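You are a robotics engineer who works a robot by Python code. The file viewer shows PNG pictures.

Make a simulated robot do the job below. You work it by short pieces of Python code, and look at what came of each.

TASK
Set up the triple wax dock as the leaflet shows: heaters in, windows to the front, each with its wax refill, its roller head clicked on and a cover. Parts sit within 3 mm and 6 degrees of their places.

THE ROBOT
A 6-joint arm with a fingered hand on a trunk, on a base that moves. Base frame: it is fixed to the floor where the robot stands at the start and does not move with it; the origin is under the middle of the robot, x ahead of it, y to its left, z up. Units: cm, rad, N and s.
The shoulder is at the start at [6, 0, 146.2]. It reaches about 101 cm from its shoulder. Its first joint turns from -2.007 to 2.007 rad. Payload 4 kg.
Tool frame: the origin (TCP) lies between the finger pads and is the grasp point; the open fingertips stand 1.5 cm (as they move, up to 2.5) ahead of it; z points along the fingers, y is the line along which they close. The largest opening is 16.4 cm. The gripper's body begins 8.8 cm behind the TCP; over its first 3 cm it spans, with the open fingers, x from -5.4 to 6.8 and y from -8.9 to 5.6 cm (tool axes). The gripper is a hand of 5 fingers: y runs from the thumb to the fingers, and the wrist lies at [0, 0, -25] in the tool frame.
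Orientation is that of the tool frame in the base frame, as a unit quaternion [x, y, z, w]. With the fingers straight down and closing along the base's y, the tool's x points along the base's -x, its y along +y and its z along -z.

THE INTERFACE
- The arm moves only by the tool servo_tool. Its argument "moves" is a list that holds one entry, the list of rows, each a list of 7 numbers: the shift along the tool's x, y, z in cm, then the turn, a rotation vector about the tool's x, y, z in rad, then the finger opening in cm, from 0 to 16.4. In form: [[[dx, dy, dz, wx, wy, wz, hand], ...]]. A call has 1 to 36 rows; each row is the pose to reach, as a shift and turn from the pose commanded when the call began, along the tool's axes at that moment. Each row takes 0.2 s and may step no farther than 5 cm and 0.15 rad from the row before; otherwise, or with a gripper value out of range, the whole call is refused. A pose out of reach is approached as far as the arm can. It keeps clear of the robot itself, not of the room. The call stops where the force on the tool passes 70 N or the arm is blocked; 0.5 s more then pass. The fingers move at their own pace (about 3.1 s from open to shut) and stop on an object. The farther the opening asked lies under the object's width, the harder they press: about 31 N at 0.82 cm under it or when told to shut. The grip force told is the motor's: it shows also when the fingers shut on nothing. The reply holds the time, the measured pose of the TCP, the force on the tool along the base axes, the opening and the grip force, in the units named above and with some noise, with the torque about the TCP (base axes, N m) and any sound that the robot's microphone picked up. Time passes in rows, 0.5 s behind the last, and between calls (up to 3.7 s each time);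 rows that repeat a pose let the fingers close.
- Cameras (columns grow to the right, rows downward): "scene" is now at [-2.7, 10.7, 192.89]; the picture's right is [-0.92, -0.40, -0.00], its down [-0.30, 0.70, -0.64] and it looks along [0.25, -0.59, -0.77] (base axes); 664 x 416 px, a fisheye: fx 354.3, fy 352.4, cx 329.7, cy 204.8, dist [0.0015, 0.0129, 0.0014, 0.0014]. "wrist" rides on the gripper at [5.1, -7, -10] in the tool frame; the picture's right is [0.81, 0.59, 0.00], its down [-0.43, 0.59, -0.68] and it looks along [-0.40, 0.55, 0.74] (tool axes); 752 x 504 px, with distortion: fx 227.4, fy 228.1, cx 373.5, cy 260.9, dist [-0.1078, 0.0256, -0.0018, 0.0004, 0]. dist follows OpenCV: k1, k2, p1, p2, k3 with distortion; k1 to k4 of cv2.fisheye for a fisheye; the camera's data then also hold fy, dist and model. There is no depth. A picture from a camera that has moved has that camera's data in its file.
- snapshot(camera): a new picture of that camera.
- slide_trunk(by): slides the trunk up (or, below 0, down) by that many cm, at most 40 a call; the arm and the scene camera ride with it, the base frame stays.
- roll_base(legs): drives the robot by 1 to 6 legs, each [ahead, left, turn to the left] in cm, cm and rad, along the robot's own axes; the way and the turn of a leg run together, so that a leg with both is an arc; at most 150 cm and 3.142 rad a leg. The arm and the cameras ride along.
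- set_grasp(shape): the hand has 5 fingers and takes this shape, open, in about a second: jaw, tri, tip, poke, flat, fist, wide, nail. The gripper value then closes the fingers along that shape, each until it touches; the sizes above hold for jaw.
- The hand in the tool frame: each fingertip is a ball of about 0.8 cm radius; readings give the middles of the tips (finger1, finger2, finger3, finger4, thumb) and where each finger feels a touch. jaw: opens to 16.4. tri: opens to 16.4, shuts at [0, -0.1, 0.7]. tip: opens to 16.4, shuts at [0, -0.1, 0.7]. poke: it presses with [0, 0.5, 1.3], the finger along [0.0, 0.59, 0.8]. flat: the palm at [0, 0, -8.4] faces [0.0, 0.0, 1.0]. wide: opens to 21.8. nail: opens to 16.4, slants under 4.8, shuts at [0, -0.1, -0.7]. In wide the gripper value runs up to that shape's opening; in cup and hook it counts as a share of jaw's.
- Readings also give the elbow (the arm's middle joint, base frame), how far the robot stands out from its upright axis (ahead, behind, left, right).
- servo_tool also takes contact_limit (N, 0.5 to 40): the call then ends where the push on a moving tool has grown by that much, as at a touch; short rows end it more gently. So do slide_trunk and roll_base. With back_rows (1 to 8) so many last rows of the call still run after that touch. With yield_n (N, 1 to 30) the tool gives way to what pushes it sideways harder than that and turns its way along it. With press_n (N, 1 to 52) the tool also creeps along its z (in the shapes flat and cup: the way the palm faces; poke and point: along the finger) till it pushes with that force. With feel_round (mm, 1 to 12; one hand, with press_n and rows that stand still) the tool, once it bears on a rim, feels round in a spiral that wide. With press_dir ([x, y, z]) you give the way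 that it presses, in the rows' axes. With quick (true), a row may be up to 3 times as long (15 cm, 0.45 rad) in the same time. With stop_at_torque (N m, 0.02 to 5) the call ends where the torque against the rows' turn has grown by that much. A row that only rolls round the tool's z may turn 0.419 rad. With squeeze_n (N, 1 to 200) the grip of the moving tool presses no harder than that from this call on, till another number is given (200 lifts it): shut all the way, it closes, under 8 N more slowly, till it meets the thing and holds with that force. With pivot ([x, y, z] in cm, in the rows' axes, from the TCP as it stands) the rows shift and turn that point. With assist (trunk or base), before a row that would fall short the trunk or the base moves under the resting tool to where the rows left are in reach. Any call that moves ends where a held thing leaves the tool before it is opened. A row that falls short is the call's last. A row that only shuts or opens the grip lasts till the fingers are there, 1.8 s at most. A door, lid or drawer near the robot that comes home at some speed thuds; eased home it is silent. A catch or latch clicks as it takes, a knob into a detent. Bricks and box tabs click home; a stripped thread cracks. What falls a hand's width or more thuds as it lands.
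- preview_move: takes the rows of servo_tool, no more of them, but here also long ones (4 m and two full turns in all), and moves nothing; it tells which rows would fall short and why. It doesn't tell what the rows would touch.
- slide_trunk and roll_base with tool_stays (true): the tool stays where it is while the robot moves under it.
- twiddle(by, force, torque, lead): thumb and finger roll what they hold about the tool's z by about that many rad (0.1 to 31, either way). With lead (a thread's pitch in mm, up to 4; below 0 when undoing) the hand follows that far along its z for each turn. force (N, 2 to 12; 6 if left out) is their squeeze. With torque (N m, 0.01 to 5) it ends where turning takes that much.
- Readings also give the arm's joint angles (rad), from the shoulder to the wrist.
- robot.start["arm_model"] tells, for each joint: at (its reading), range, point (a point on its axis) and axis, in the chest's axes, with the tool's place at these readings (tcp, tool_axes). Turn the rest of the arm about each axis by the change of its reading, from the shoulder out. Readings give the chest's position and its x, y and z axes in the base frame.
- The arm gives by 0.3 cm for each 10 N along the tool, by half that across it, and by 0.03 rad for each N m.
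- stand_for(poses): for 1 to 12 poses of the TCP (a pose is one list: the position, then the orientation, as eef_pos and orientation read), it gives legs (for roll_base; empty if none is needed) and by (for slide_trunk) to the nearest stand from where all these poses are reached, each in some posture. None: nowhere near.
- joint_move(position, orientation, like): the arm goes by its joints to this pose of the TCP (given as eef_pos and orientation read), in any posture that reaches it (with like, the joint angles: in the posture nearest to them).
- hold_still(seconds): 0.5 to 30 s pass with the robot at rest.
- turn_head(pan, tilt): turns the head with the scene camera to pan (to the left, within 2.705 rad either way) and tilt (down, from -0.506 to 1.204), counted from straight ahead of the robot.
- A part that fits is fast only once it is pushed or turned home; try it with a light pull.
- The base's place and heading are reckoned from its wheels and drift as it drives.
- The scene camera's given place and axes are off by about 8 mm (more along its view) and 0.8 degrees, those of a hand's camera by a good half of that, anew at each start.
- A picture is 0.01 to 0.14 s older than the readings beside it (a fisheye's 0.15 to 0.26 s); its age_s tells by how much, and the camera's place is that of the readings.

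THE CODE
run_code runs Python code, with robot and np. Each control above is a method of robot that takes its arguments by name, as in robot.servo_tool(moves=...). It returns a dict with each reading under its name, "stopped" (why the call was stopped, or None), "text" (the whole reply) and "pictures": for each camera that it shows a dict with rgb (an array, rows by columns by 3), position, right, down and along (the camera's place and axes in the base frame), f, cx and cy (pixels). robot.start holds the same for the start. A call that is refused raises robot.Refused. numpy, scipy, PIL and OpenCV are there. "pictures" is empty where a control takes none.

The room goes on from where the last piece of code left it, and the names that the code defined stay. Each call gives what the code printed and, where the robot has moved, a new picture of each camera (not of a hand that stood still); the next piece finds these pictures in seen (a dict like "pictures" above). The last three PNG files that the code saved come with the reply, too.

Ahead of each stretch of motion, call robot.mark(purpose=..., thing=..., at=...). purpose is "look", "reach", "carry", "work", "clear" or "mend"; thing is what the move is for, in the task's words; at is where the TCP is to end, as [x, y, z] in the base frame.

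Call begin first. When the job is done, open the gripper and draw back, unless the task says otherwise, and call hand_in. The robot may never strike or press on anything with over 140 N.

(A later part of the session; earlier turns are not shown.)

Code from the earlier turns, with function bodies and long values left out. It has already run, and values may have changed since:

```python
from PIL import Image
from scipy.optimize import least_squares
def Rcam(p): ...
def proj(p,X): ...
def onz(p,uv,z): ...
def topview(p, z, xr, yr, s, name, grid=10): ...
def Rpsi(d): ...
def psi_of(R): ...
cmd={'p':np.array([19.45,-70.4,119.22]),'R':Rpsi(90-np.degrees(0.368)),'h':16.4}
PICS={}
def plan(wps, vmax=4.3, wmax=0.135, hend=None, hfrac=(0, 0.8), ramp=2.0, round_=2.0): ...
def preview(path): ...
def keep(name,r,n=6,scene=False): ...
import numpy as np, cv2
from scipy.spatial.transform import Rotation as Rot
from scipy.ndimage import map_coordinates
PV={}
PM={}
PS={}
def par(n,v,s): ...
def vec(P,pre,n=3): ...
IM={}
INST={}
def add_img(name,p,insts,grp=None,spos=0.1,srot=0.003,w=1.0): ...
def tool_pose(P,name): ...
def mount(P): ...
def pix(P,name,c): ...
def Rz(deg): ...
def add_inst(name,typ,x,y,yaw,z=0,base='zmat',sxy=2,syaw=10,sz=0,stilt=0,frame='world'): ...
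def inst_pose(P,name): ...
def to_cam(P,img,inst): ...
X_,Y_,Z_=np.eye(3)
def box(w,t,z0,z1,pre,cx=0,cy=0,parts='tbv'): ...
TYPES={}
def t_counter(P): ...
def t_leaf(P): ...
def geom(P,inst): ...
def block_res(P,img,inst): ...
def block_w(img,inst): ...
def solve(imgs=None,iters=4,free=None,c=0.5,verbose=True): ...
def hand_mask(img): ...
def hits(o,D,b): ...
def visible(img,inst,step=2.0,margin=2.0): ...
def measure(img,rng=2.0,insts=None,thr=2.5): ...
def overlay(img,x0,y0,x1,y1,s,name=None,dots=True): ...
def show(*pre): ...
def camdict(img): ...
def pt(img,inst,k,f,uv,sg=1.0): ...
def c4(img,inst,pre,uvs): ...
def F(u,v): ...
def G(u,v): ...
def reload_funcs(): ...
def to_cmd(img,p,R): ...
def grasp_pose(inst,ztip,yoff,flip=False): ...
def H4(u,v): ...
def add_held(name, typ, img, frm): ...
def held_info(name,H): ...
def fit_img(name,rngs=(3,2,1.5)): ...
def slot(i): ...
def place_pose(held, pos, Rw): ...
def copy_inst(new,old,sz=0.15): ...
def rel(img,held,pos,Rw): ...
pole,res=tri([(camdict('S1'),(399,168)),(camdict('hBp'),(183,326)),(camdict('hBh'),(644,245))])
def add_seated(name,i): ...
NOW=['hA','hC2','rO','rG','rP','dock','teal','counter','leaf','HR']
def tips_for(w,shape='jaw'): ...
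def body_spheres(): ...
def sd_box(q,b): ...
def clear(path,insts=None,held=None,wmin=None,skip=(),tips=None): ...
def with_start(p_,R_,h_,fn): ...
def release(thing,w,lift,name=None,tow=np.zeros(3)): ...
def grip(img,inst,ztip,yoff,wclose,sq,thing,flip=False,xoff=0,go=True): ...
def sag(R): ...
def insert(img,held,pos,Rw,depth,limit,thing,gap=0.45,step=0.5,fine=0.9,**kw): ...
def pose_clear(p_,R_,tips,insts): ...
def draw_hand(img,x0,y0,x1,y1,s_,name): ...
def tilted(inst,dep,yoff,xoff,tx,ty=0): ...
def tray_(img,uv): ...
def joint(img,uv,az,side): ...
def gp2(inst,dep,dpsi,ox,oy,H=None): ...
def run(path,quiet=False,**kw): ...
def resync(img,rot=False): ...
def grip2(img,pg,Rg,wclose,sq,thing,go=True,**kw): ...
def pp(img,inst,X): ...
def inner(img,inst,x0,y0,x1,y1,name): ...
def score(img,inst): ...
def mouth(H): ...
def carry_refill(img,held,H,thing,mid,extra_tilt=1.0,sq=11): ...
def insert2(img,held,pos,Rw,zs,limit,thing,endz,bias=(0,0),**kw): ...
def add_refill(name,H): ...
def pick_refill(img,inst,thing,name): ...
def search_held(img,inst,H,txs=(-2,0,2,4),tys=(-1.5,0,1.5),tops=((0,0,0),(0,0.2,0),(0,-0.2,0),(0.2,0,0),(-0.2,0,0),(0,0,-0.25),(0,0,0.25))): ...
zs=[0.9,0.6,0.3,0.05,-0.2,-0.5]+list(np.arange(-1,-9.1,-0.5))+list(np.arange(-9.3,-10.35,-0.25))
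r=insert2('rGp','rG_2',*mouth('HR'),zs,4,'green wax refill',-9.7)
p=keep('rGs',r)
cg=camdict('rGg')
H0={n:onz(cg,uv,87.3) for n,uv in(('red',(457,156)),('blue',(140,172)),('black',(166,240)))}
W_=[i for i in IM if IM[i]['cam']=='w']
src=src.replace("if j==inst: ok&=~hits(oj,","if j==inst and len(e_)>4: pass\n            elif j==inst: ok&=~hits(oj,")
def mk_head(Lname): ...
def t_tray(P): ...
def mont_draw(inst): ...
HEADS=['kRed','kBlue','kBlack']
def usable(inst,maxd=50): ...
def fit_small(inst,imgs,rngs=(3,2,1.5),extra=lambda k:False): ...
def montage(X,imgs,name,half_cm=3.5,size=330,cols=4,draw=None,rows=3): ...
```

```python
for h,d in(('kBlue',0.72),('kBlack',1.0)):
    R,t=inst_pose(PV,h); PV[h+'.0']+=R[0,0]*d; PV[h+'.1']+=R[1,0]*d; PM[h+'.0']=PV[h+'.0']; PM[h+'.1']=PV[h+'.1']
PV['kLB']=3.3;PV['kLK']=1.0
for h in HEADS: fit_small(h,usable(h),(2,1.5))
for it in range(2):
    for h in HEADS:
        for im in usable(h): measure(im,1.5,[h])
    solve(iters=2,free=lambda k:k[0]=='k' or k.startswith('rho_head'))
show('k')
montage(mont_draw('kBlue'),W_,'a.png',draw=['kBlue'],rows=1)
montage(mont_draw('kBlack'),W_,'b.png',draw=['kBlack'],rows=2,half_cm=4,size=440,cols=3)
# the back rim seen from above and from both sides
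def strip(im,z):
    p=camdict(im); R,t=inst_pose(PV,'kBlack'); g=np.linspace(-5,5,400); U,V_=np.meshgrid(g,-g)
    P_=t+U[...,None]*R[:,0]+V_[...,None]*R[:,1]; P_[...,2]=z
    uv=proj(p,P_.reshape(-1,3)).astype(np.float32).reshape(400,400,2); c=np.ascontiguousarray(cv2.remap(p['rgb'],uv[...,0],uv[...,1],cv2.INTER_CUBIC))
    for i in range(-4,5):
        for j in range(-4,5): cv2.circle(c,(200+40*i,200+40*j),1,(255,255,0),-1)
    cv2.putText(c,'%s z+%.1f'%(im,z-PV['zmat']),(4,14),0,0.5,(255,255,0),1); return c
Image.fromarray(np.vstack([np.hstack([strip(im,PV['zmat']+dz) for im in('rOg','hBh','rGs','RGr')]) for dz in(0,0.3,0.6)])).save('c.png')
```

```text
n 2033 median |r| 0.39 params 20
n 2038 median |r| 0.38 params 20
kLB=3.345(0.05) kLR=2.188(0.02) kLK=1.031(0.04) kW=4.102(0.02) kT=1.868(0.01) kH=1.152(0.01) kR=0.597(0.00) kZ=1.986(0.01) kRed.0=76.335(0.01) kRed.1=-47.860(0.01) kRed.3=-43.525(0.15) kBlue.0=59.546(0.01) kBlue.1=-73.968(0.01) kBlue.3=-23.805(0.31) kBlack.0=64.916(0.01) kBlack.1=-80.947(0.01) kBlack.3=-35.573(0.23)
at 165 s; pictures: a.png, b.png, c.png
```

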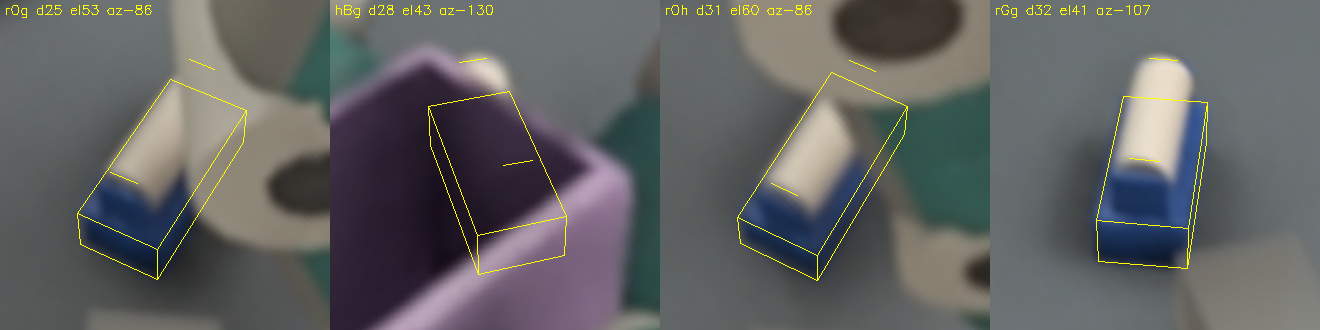

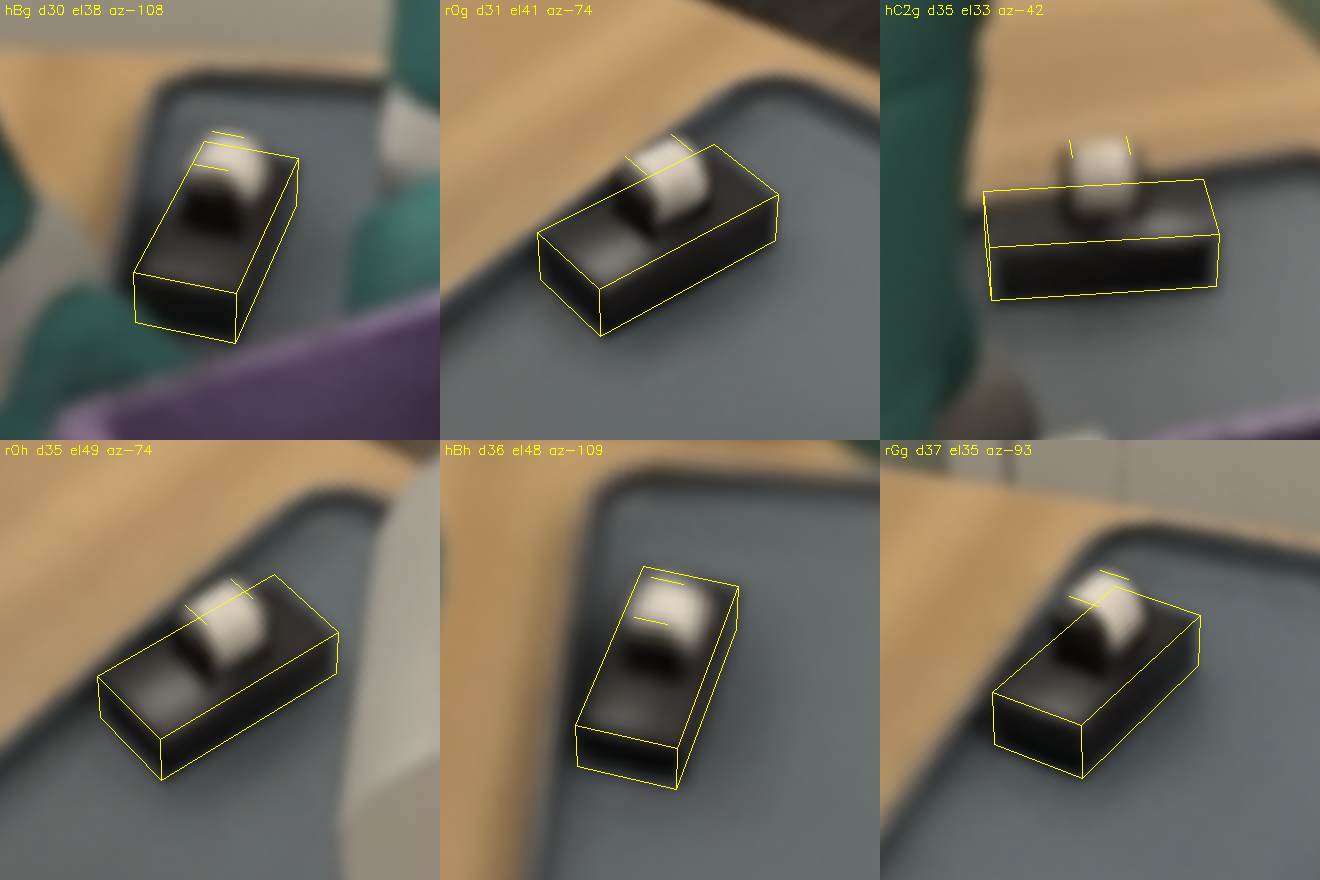

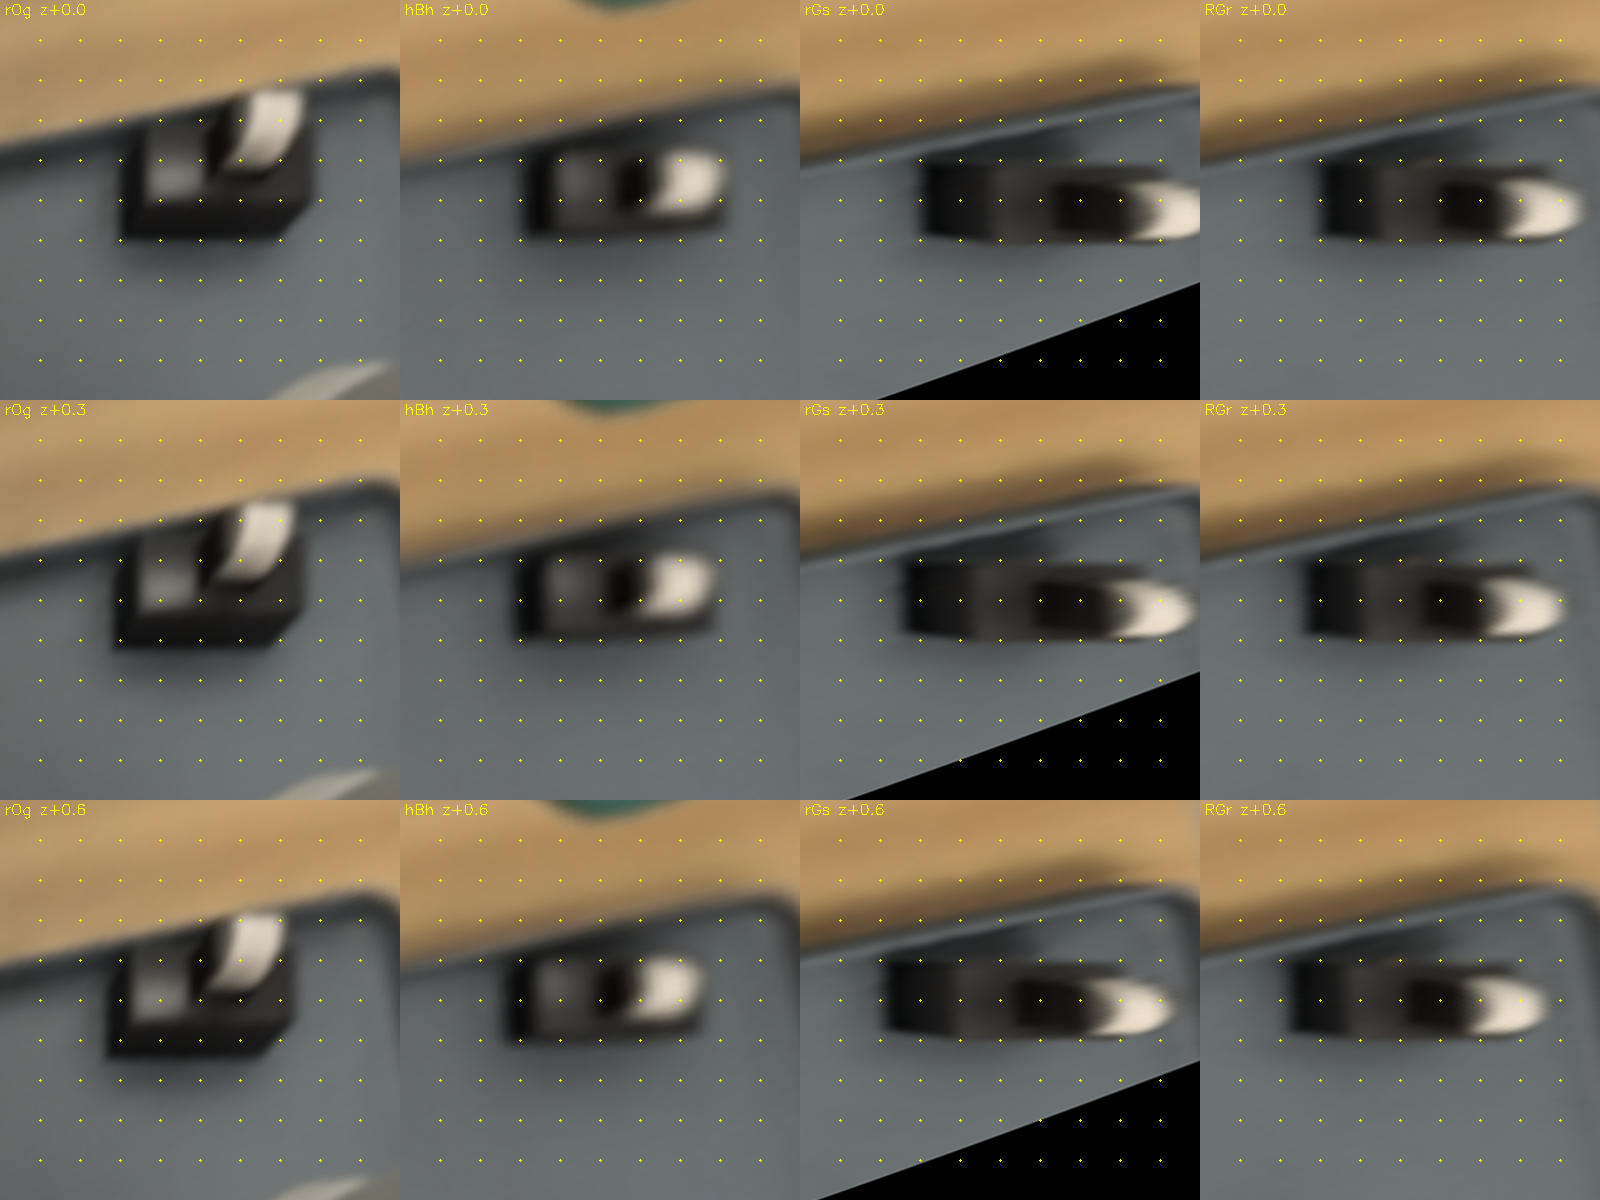

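```python
C0={n:onz(cg,uv,88.5) for n,uv in(('c1',(440,75)),('c2',(301,107)),('c3',(160,126)))}; print(C0)
for (n,X),f in zip(C0.items(),'abc'): montage(X+[0,0,-0.5],W_,f+'.png',half_cm=4)
```

```text
{'c1': array([ 69.698, -46.786,  88.5  ]), 'c2': array([ 65.654, -56.228,  88.5  ]), 'c3': array([ 59.589, -66.457,  88.5  ])}
at 165 s; pictures: a.png, b.png, c.png
```

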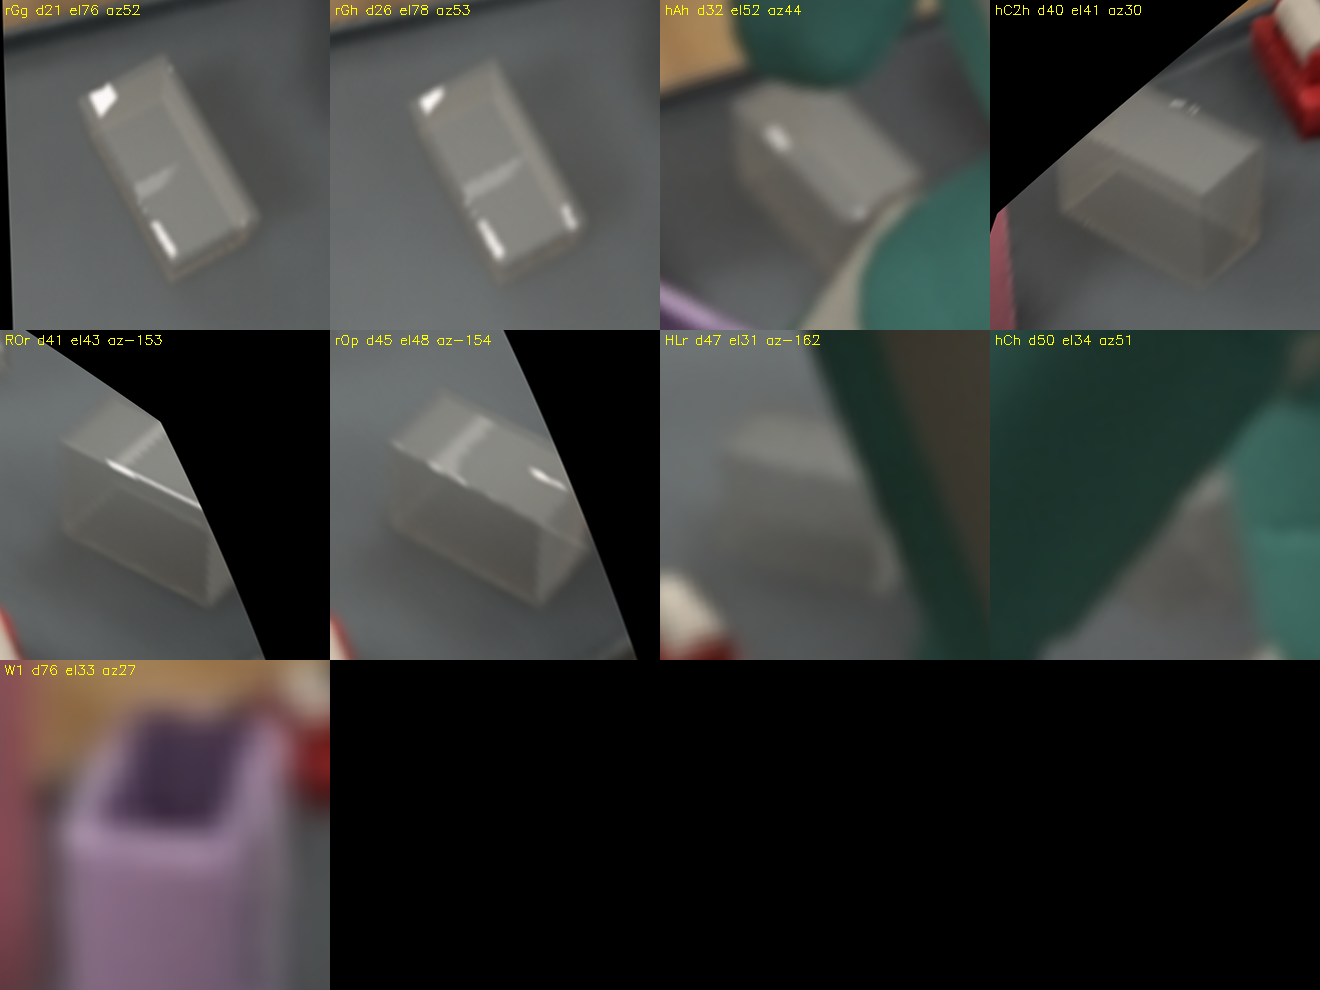

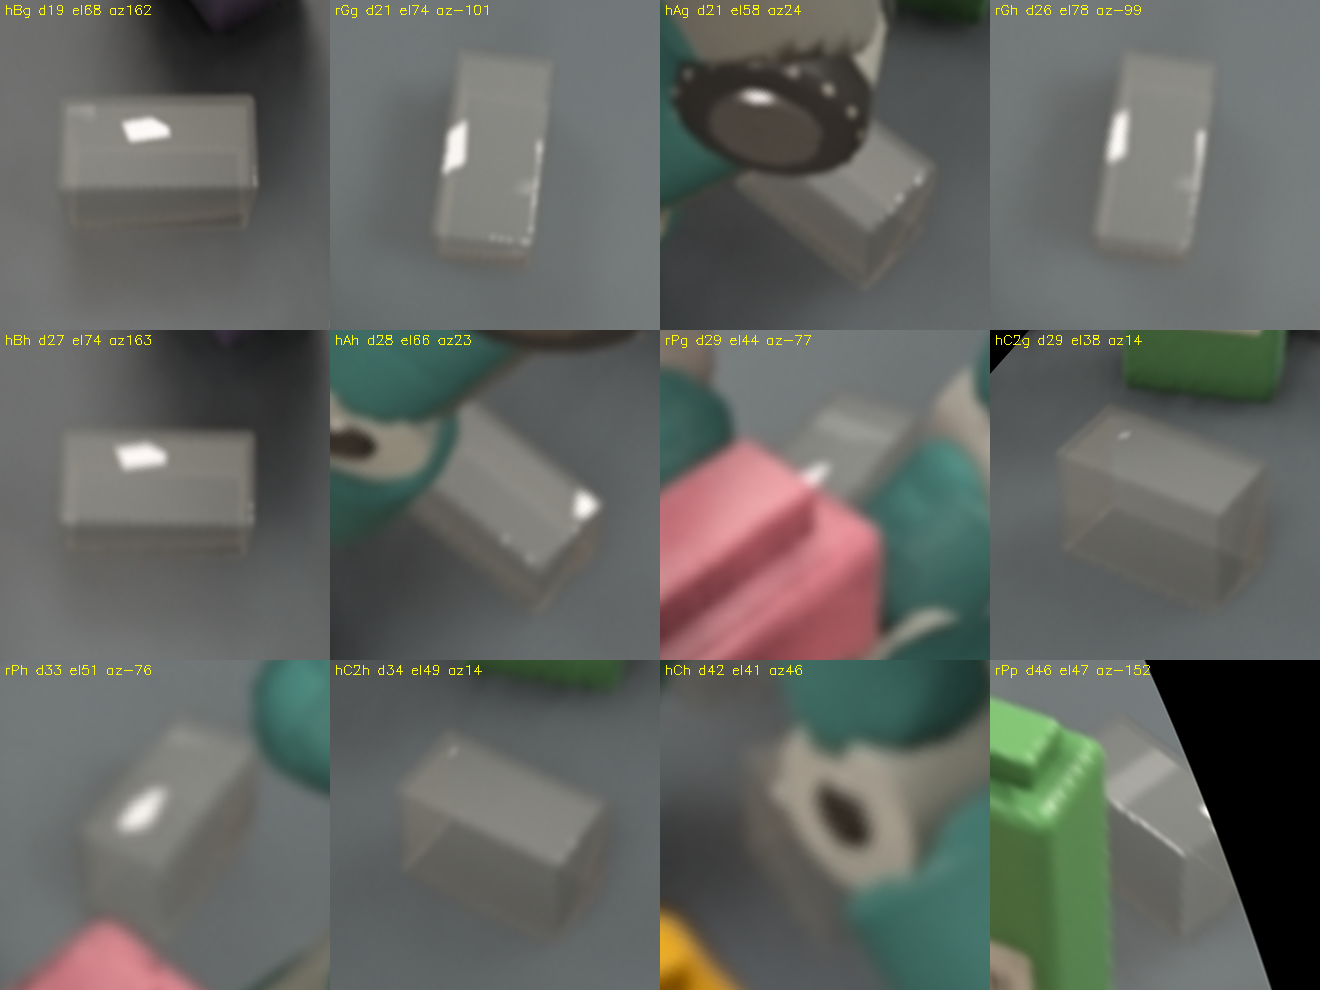

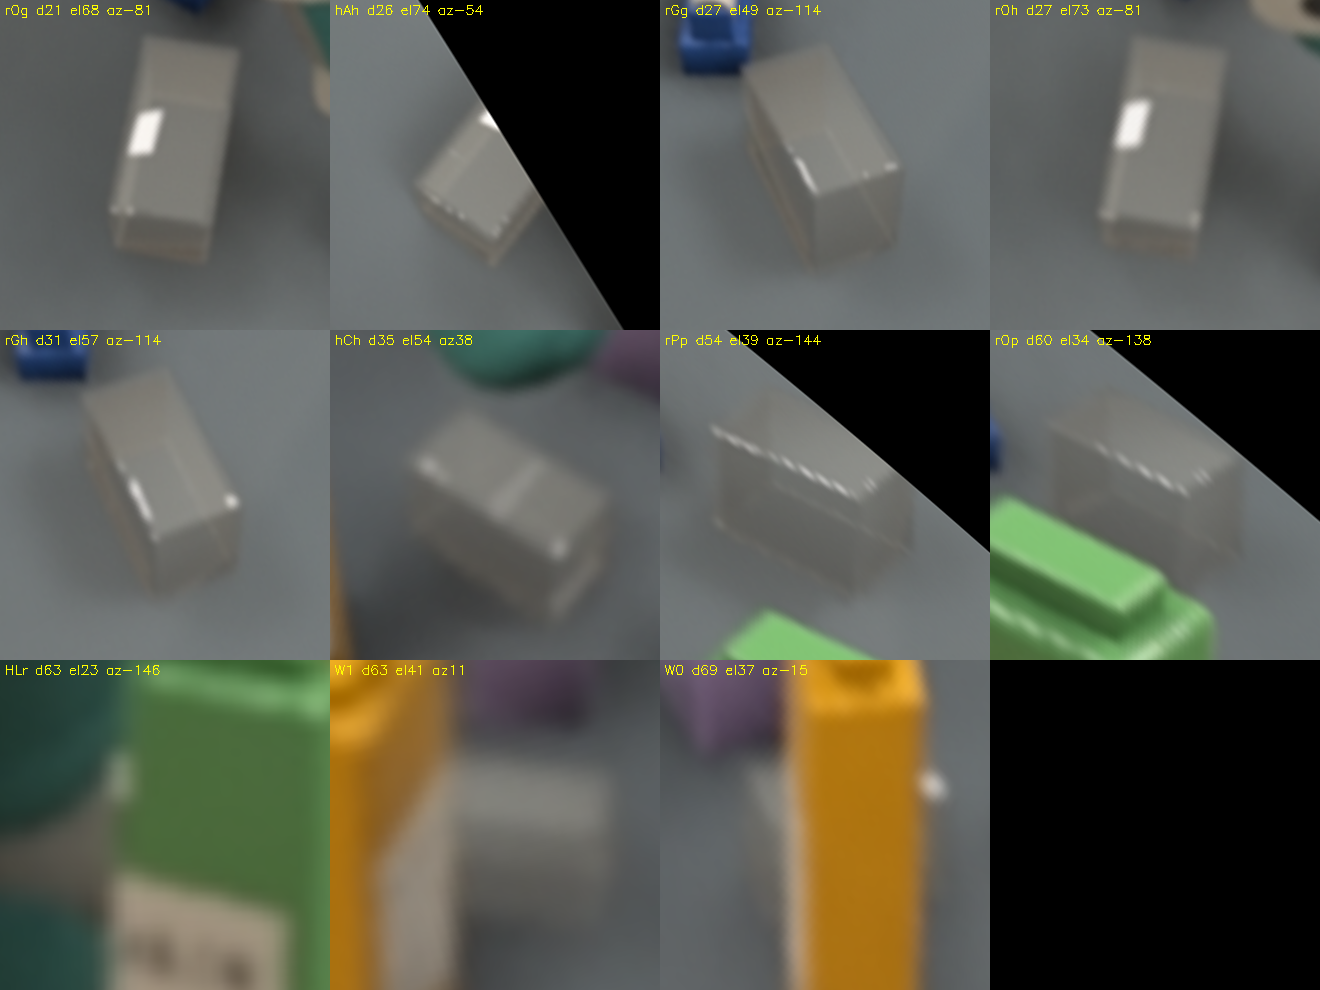

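```python
def t_cover(P): return box(P['vW'],P['vT'],0,P['vH'],''),[(0,0,P['vW'],P['vT'],0,P['vH'])]
TYPES['cover']=t_cover; par('rho_cover',0.03,0.03)
for k,v,s_ in(('vW',4.5,.3),('vT',2.25,.3),('vH',2.9,.3)): par(k,v,s_)
add_inst('c1','cover',69.7,-46.8,-8);add_inst('c2','cover',65.65,-56.3,-18);add_inst('c3','cover',59.6,-66.6,0)
COVERS=['c1','c2','c3']
def fit_small(inst,imgs,rngs=(3,2,1.5),extra=lambda k:False,thr=2.5):
    for im in imgs:
        if inst not in IM[im]['insts']: IM[im]['insts'].append(inst)
    for rng in rngs:
        for im in imgs: measure(im,rng,[inst],thr)
        solve(imgs,2,free=lambda k:k.startswith(inst+'.') or extra(k),verbose=False)
for c_ in COVERS: fit_small(c_,usable(c_,45),(4,3,2,1.5),thr=1.2)
for it in range(2):
    for c_ in COVERS:
        for im in usable(c_,45): measure(im,1.5,[c_],1.2)
    solve(iters=2,free=lambda k:k[0]=='v' or k[:3] in('c1.','c2.','c3.'))
show('v','c1','c2','c3')
ims=[]
for c_ in COVERS:
    montage(mont_draw(c_)+[0,0,.5],W_,'a.png',draw=[c_],rows=1,half_cm=4); ims.append(np.array(Image.open('a.png')))
Image.fromarray(np.vstack(ims)).save('a.png')
topview(camdict('rGg'),PV['zmat']+0.55,(52,84),(-88,-40),28,'b.png',2);
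```

```text
n 2006 median |r| 0.52 params 12
n 2022 median |r| 0.50 params 12
vW=4.456(0.01) vT=2.220(0.01) vH=2.927(0.01)
c1.0=69.635(0.01) c1.1=-46.908(0.01) c1.3=-8.864(0.34)
c2.0=65.554(0.01) c2.1=-56.341(0.01) c2.3=-17.408(0.30)
c3.0=59.426(0.01) c3.1=-66.974(0.01) c3.3=-0.436(0.30)
at 165 s; pictures: a.png, b.png
```

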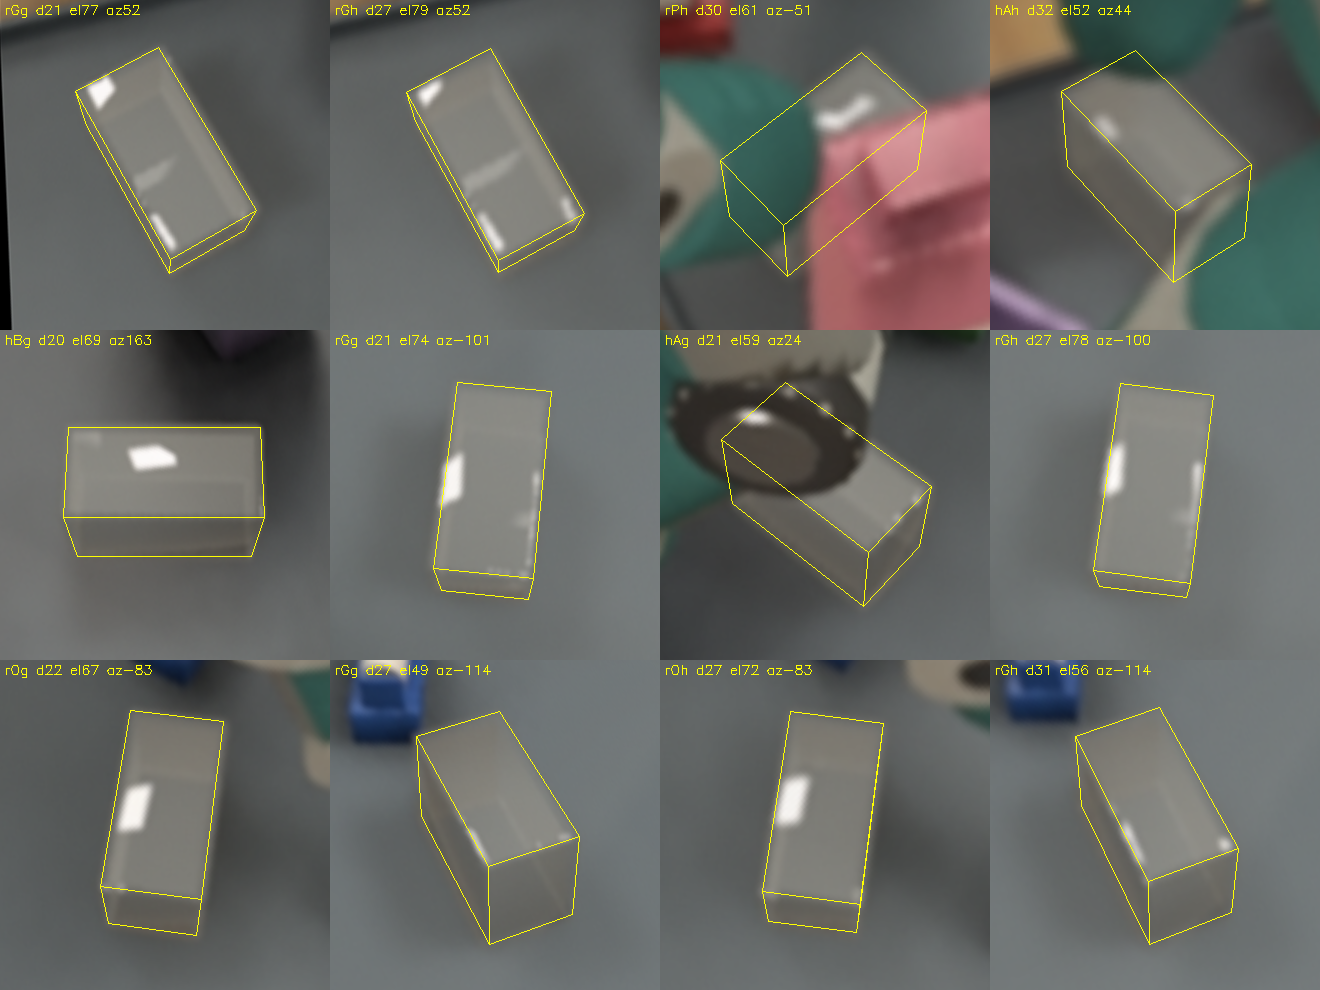

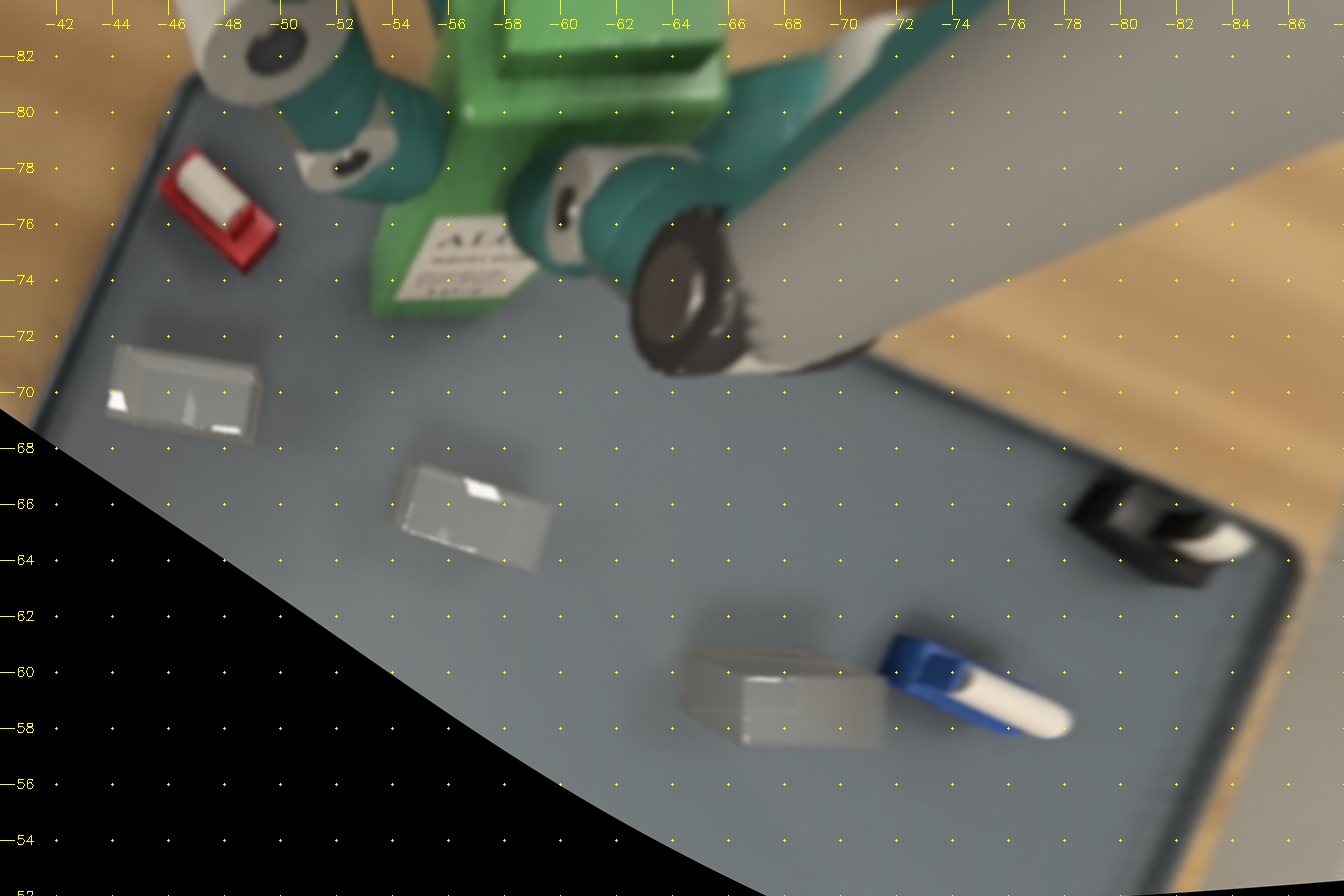

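```python
def tip_obs(img):
    d=IM[img]; MR,MT=mount(PV); I=d['p']['rgb'].astype(np.float32); out=[]
    teal=np.ascontiguousarray((I[...,1]-I[...,0])/(I.sum(2)/3+25))
    for k,(a0,a1) in {1:(150,260),2:(215,325),3:(280,390),0:(140,215),4:(-35,40)}.items():
        C=(np.array(d['p']['r']['fingertips'][k])-MT)@MR; uv=pix(PV,img,C[None])[0]; rp=0.85*227/np.linalg.norm(C)
        for an in np.radians(np.linspace(a0,a1,9)):
            n=np.array([np.cos(an),np.sin(an)]); ss=np.arange(rp-7,rp+11,0.25); G=uv+np.outer(ss,n)
            pr=map_coordinates(teal,[G[:,1],G[:,0]],order=1)
            if pr[:4].mean()<0.25 or pr[-4:].mean()>0.12: continue
            col=np.stack([map_coordinates(d['lin'][c],[G[:,1],G[:,0]],order=1) for c in range(3)],1); g=np.linalg.norm(col[4:]-col[:-4],axis=1)
            j0=np.argmax(pr<(pr[:4].mean()+pr[-4:].mean())/2)-2; lo=max(j0-6,0); j=lo+np.argmax(g[lo:j0+7])
            out.append((img,k,uv+n*ss[j+2]))
    return out
TO=sum([tip_obs(i) for i in('hBh','HRr','hAh','HMr','hC2h','HLr','rOh','ROr','rPh','RPr','rGh','RGr')],[]); print(len(TO))
RAY=[tray_(i,uv) for i,k,uv in TO]; TIP=[np.array(IM[i]['p']['r']['fingertips'][k]) for i,k,uv in TO]; KK=np.array([k for i,k,uv in TO])
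MR,MT=mount(PV)
def tres(x,sel):
    o=MT+[x[3],x[4],x[0]]; return np.array([np.linalg.norm(np.cross(t-o,d))-(x[2] if k==4 else x[1]) for t,d,k in zip(TIP,RAY,KK)])[sel]
for sel,n in((KK>=0,'all'),((KK>0)&(KK<4),'far'),((KK==0)|(KK==4),'near')):
    for lat in(0,1):
        q=least_squares(lambda x:np.r_[tres(x,sel),x[3:]*(0.3 if lat else 100),(x[2]-x[1])*0.05],[0,.85,.85,0,0],loss='soft_l1',f_scale=0.05); print(n,lat,'dz,R,Rthumb,dx,dy',q.x,'rms %.3f'%np.sqrt(np.mean(tres(q.x,sel)**2)))
print(vec(PV,'w.t'))
```

```text
485
all 0 dz,R,Rthumb,dx,dy [-0.253  0.833  0.857  0.     0.   ] rms 0.084
all 1 dz,R,Rthumb,dx,dy [ 0.343  0.947  0.956 -0.248  0.364] rms 0.072
far 0 dz,R,Rthumb,dx,dy [-0.217  0.841  0.841  0.     0.   ] rms 0.085
far 1 dz,R,Rthumb,dx,dy [ 0.197  0.92   0.92  -0.18   0.264] rms 0.079
near 0 dz,R,Rthumb,dx,dy [-0.533  0.846  0.845 -0.     0.   ] rms 0.062
near 1 dz,R,Rthumb,dx,dy [ 0.056  0.997  0.851 -0.257  0.228] rms 0.057
[-0.004 -0.357 -0.249]
at 165 s; pictures: none, as the robot has not moved
```

```python
dz=0.27
PV['w.t2']-=dz; PM['w.t2']=PV['w.t2']; PS['w.t2']=0.02
for k in('zmat','ztab'): PV[k]+=dz; PM[k]+=dz
for i,I in INST.items():
    if I['frame']=='tool': PV[i+'.2']-=dz; PM[i+'.2']=PV[i+'.2']
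pole=pole+[0,0,dz]
solve(iters=3); show('w.','z','dock','dH','sdepth','rdepth','hH','rH','kH','kRed','kBlue','kBlack')
for im in('RGr',): resync(im)
# tray rim as thin boxes
def t_rim(P): return {},[(0,0.15,60,0.3,0,0.58)]
TYPES['rim']=t_rim; par('rho_rim',0,0)
R,t=inst_pose(PV,'kBlack'); q=t+R[:,1]*1.7; add_inst('rimB','rim',q[0],q[1],-23.3,sxy=0,syaw=0)
add_inst('rimL','rim',74.5+0.08,-43.9-0.15,-22.8+90,sxy=0,syaw=0)
def gph(inst,hz,dpsi,ox,oy):
    R,t=inst_pose(PV,inst); Rt=Rpsi(PV[inst+'.3']+dpsi)
    return t+[0,0,hz+0.7]+R[:,0]*ox+R[:,1]*oy,Rt
for w in(5.4,5.8):
    print('blue flipped',w,pose_clear(*gph('kBlue',0.9,180,0,-0.15),tips_for(w),['kBlue','c3','kBlack']))
    print('red',w,pose_clear(*gph('kRed',1.45,0,0,0.15),tips_for(w),['kRed','c1','rimL','rimB']))
    print('black',w,pose_clear(*gph('kBlack',1.45,0,0,0.15),tips_for(w),['kBlack','rimB']))
c=topview(camdict('rGh'),PV['zmat']+0.58,(66,84),(-58,-38),45,None,2)
for i in('rimL','rimB'):
    R,t=inst_pose(PV,i); q=[t+R[:,0]*s_ for s_ in(-50,50)]; cv2.line(c,*[(int((-38-v[1])*45),int((84-v[0])*45)) for v in q],(255,0,0),1)
Image.fromarray(c).save('a.png')
```

```text
n 37955 median |r| 0.23 params 518
w.t0=-0.007(0.03) w.t1=-0.367(0.03) w.t2=-0.530(0.02) w.r0=0.005(0.00) w.r1=0.006(0.00) w.r2=0.005(0.00) w.f=0.000(0.00) w.k=-0.000(0.00) w.c0=-0.650(0.09) w.c1=0.024(0.18) w.k2=-0.000(0.00)
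zmat=86.506(0.03) ztab=86.426(0.03)
dock.0=98.470(0.03) dock.1=-48.997(0.03) dock.3=-17.670(0.05)
dH=4.535(0.02)
sdepth=2.895(0.02)
rdepth=9.758(0.03)
hH=10.968(0.02)
rH=12.130(0.01)
kH=1.219(0.01)
kRed.0=76.322(0.03) kRed.1=-47.847(0.03) kRed.3=-43.570(0.16)
kBlue.0=59.519(0.03) kBlue.1=-73.987(0.03) kBlue.3=-24.434(0.31)
kBlack.0=64.890(0.03) kBlack.1=-80.938(0.03) kBlack.3=-35.538(0.23)
blue flipped 5.4 {'kBlue': np.float64(0.43), 'c3': np.float64(0.55), 'kBlack': np.float64(2.83)}
red 5.4 {'kRed': np.float64(0.46), 'c1': np.float64(0.99), 'rimL': np.float64(0.12), 'rimB': np.float64(1.73)}
black 5.4 {'kBlack': np.float64(0.46), 'rimB': np.float64(0.2)}
blue flipped 5.8 {'kBlue': np.float64(0.62), 'c3': np.float64(0.55), 'kBlack': np.float64(2.71)}
red 5.8 {'kRed': np.float64(0.64), 'c1': np.float64(0.94), 'rimL': np.float64(0.21), 'rimB': np.float64(1.62)}
black 5.8 {'kBlack': np.float64(0.64), 'rimB': np.float64(0.28)}
at 165 s; pictures: a.png
```

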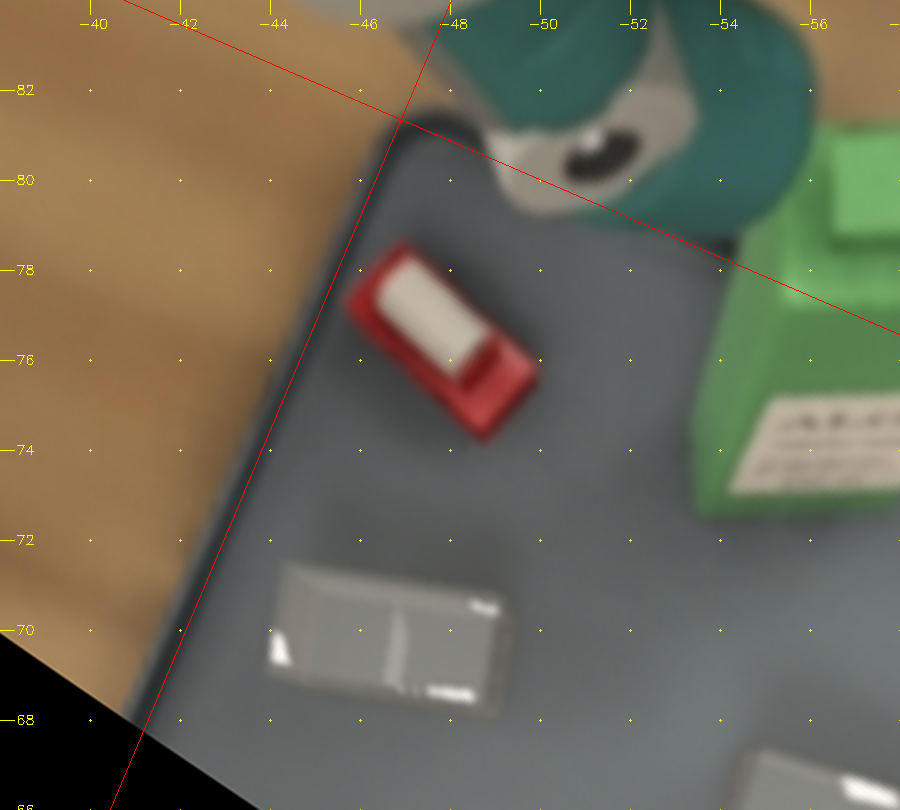

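```python
def mkrows(path):
    R0,p0=cmd['R'],cmd['p']; rows=[]; prev=np.zeros(3)
    for p,R,h in path:
        w=Rot.from_matrix(R0.T@R).as_rotvec(); n=np.linalg.norm(w)
        if n>1e-6:
            alt=w/n*(n-2*np.pi)
            if np.linalg.norm(alt-prev)<np.linalg.norm(w-prev): w=alt
        prev=w; rows.append([float(x) for x in np.r_[R0.T@(p-p0),w,h]])
    return rows
NOW+=HEADS+COVERS
OBST=lambda:NOW+['rimB','rimL']
pg,Rg=gph('kBlue',0.95,180,0,-0.15); p0=cmd['p'].copy(); print(pg,psi_of(Rg))
path=plan([(p0+[-5,-1.5,1],Rpsi(-35)),(np.array([76,-65.5,103]),Rpsi(-120)),(pg+[2,1,7],Rpsi(-193)),(pg+[0,0,5],Rg)],vmax=4.3,wmax=0.145,hend=5.6)
c=clear(path,OBST())
if preview(path) and min(v[0] for v in c.values())>1:
    robot.mark(purpose='reach',thing='blue roller head',at=(pg+[0,0,5]).tolist())
    r=run(path); p=keep('kBh',r); add_img('kBh',p,NOW); fit_img('kBh',(4,2.5,1.5)); show('kBlue.','kW','kT','kH','kR','kZ','kL','zmat','kBh')
    overlay('kBh',200,20,560,340,4,'a.png')
```

```text
[ 59.382 -73.925  88.156] 155.56574437383026
clearance {'RR': (2.19, 1, 1), 'c3': (2.63, 24, 2), 'kBlue': (2.93, 24, 0), 'RM': (3.59, 0, 0)}
25 rows: every row is in reach
fingertips at the last pose, as now bent (base frame): [[58.9, -77.6, 92.4], [55.8, -74.6, 92.3], [57.5, -70.7, 92.3], [61.9, -71.1, 92.4], [62.7, -75.4, 92.5]]
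{'stopped': None, 'time': 171.4, 'eef_pos': [59.37, -73.98, 93.24], 'force': [-0.2, -0.3, -0.5], 'wrist_torque': [-0.01, -0.01, 0.01], 'width': 5.69, 'finger_force': 0.1}
 psi 155.66 zaxis [ 0.002  0.001 -1.   ]  cmd [ 59.382 -73.925  93.156] psi 155.57 j [0.654, 1.086, 0.0, 1.574, 0.005, 0.482, 2.541]
  fingertips: [[3.55, -1.15, 0.71], [2.12, 2.84, 0.74], [-2.11, 2.96, 0.75], [-3.49, -1.17, 0.66], [0.01, -3.61, 0.62]]
  joints allow a turn about the tool's z of: [0.349, -5.585]
kBh cam in tool (reading) [ 5.029 -7.176 -9.681]  (cmd) [ 5.088 -7.186 -9.764]
kBlue.0=59.521(0.03) kBlue.1=-74.008(0.03) kBlue.3=-24.475(0.28)
kW=4.107(0.01)
kT=1.874(0.01)
kH=1.232(0.01)
kR=0.598(0.00) kRed.0=76.320(0.03) kRed.1=-47.848(0.02) kRed.3=-43.550(0.16)
kZ=2.051(0.01)
kLB=3.390(0.03) kLR=2.188(0.02) kLK=0.993(0.02)
zmat=86.496(0.03)
kBh.t0=-0.017(0.04) kBh.t1=0.033(0.04) kBh.t2=0.001(0.03) kBh.r0=-0.000(0.00) kBh.r1=0.000(0.00) kBh.r2=-0.001(0.00)
at 171 s; pictures: scene, wrist, a.png
```

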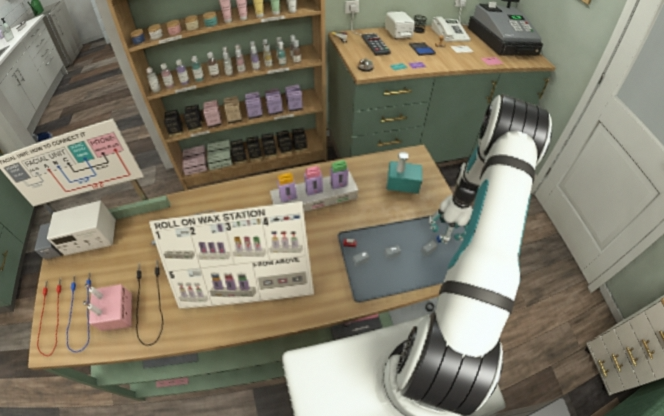

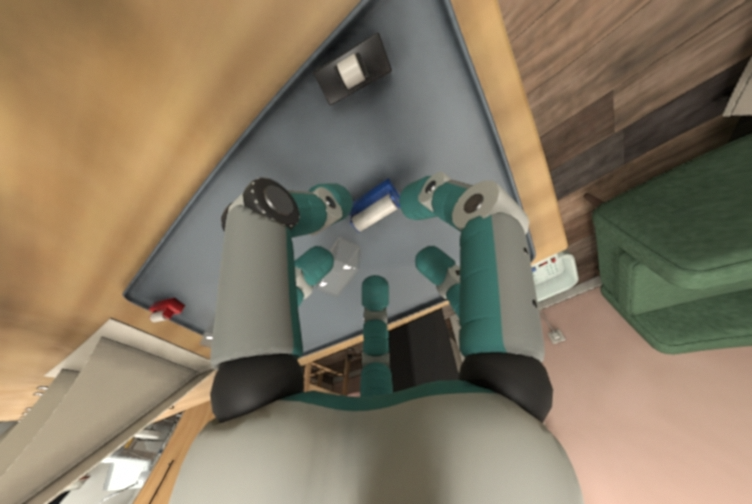

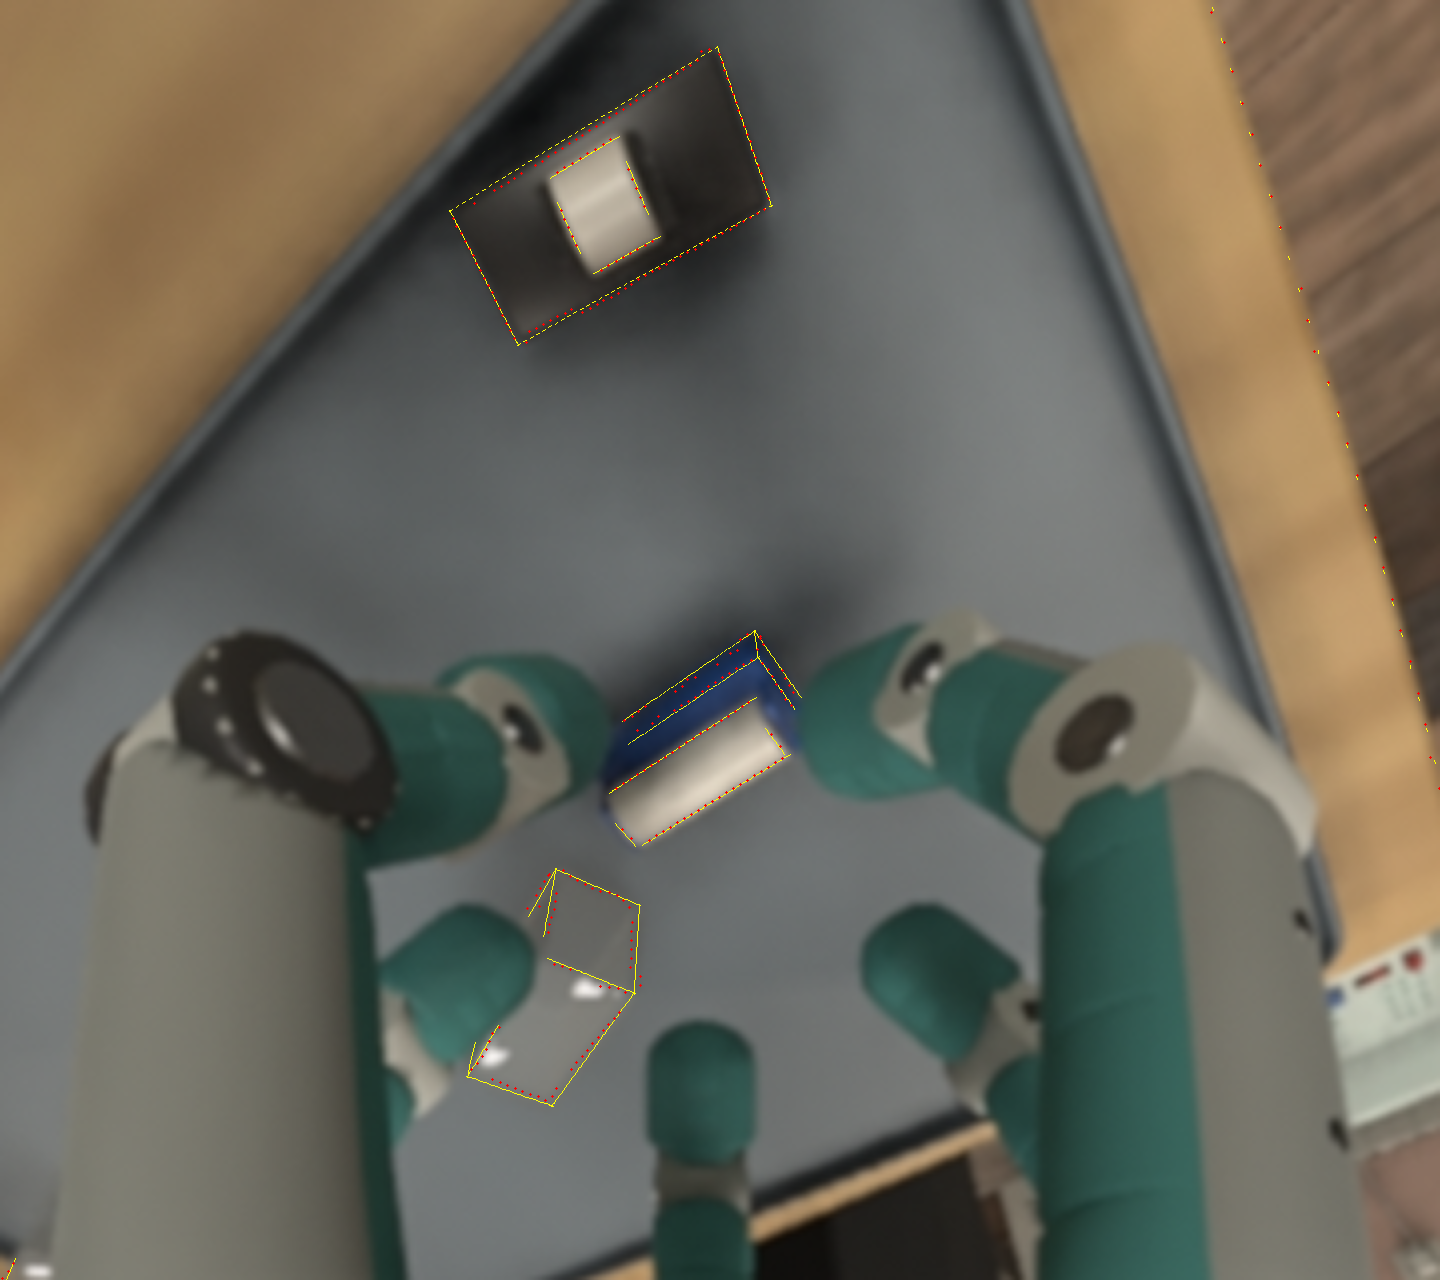

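```python
PV['kBlue.3']+=180; PM['kBlue.3']+=180
for im in IM:
    if 'kBlue' in IM[im]['insts']: measure(im,1.5,['kBlue'])
pg,Rg=gph('kBlue',0.85,0,0,0.15); pc,Rc=to_cmd('kBh',pg,Rg); print(pg,pc)
zs=[4.3,3.8,3.3,2.8,2.3,1.8,1.3,0.85,0.5,0.25,0.1,0]
path=[(pc+[0,0,z],Rc,cmd['h']) for z in zs]
clear([(q[0]+pg-pc,q[1],q[2]) for q in path],OBST())
robot.mark(purpose='reach',thing='blue roller head',at=pg.tolist())
r=run(path,contact_limit=3); p=keep('kBd',r); add_img('kBd',p,NOW); fit_img('kBd',(3,1.5))
R,t=tool_pose(PV,'kBd'); Ro,to=inst_pose(PV,'kBlue'); print('head underside in tool',R.T@(to-t),'tips above tray',[round((R@np.array(f)+t)[2]-PV['zmat'],2) for f in r['fingertips']])
overlay('kBd',260,140,500,340,5,'a.png');
```

```text
[ 59.384 -73.946  88.046] [ 59.309 -73.934  88.116]
clearance {'tray': (-0.07, 11), 'kBlue': (0.52, 11, 3), 'c3': (0.57, 11, 2), 'kBlack': (2.71, 11, 4)}
{'stopped': None, 'time': 174.4, 'eef_pos': [59.26, -74.0, 87.99], 'force': [0.1, 0.2, -0.2], 'wrist_torque': [-0.02, 0.01, 0.03], 'width': 5.69, 'finger_force': 0.1}
 psi 155.66 zaxis [ 0.002  0.001 -1.   ]  cmd [ 59.309 -73.934  88.116] psi 155.52 j [0.656, 1.21, 0.0, 1.492, 0.007, 0.44, 2.538]
  fingertips: [[3.55, -1.15, 0.71], [2.12, 2.84, 0.74], [-2.11, 2.96, 0.75], [-3.49, -1.17, 0.66], [0.01, -3.61, 0.62]]
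  joints allow a turn about the tool's z of: [0.349, -5.585]
kBd cam in tool (reading) [  5.06   -7.18  -10.031]  (cmd) [ 5.162 -7.159 -9.897]
head underside in tool [ 0.014 -0.186  1.533] tips above tray [np.float64(0.82), np.float64(0.78), np.float64(0.77), np.float64(0.88), np.float64(0.93)]
at 174 s; pictures: scene, wrist, a.png
```

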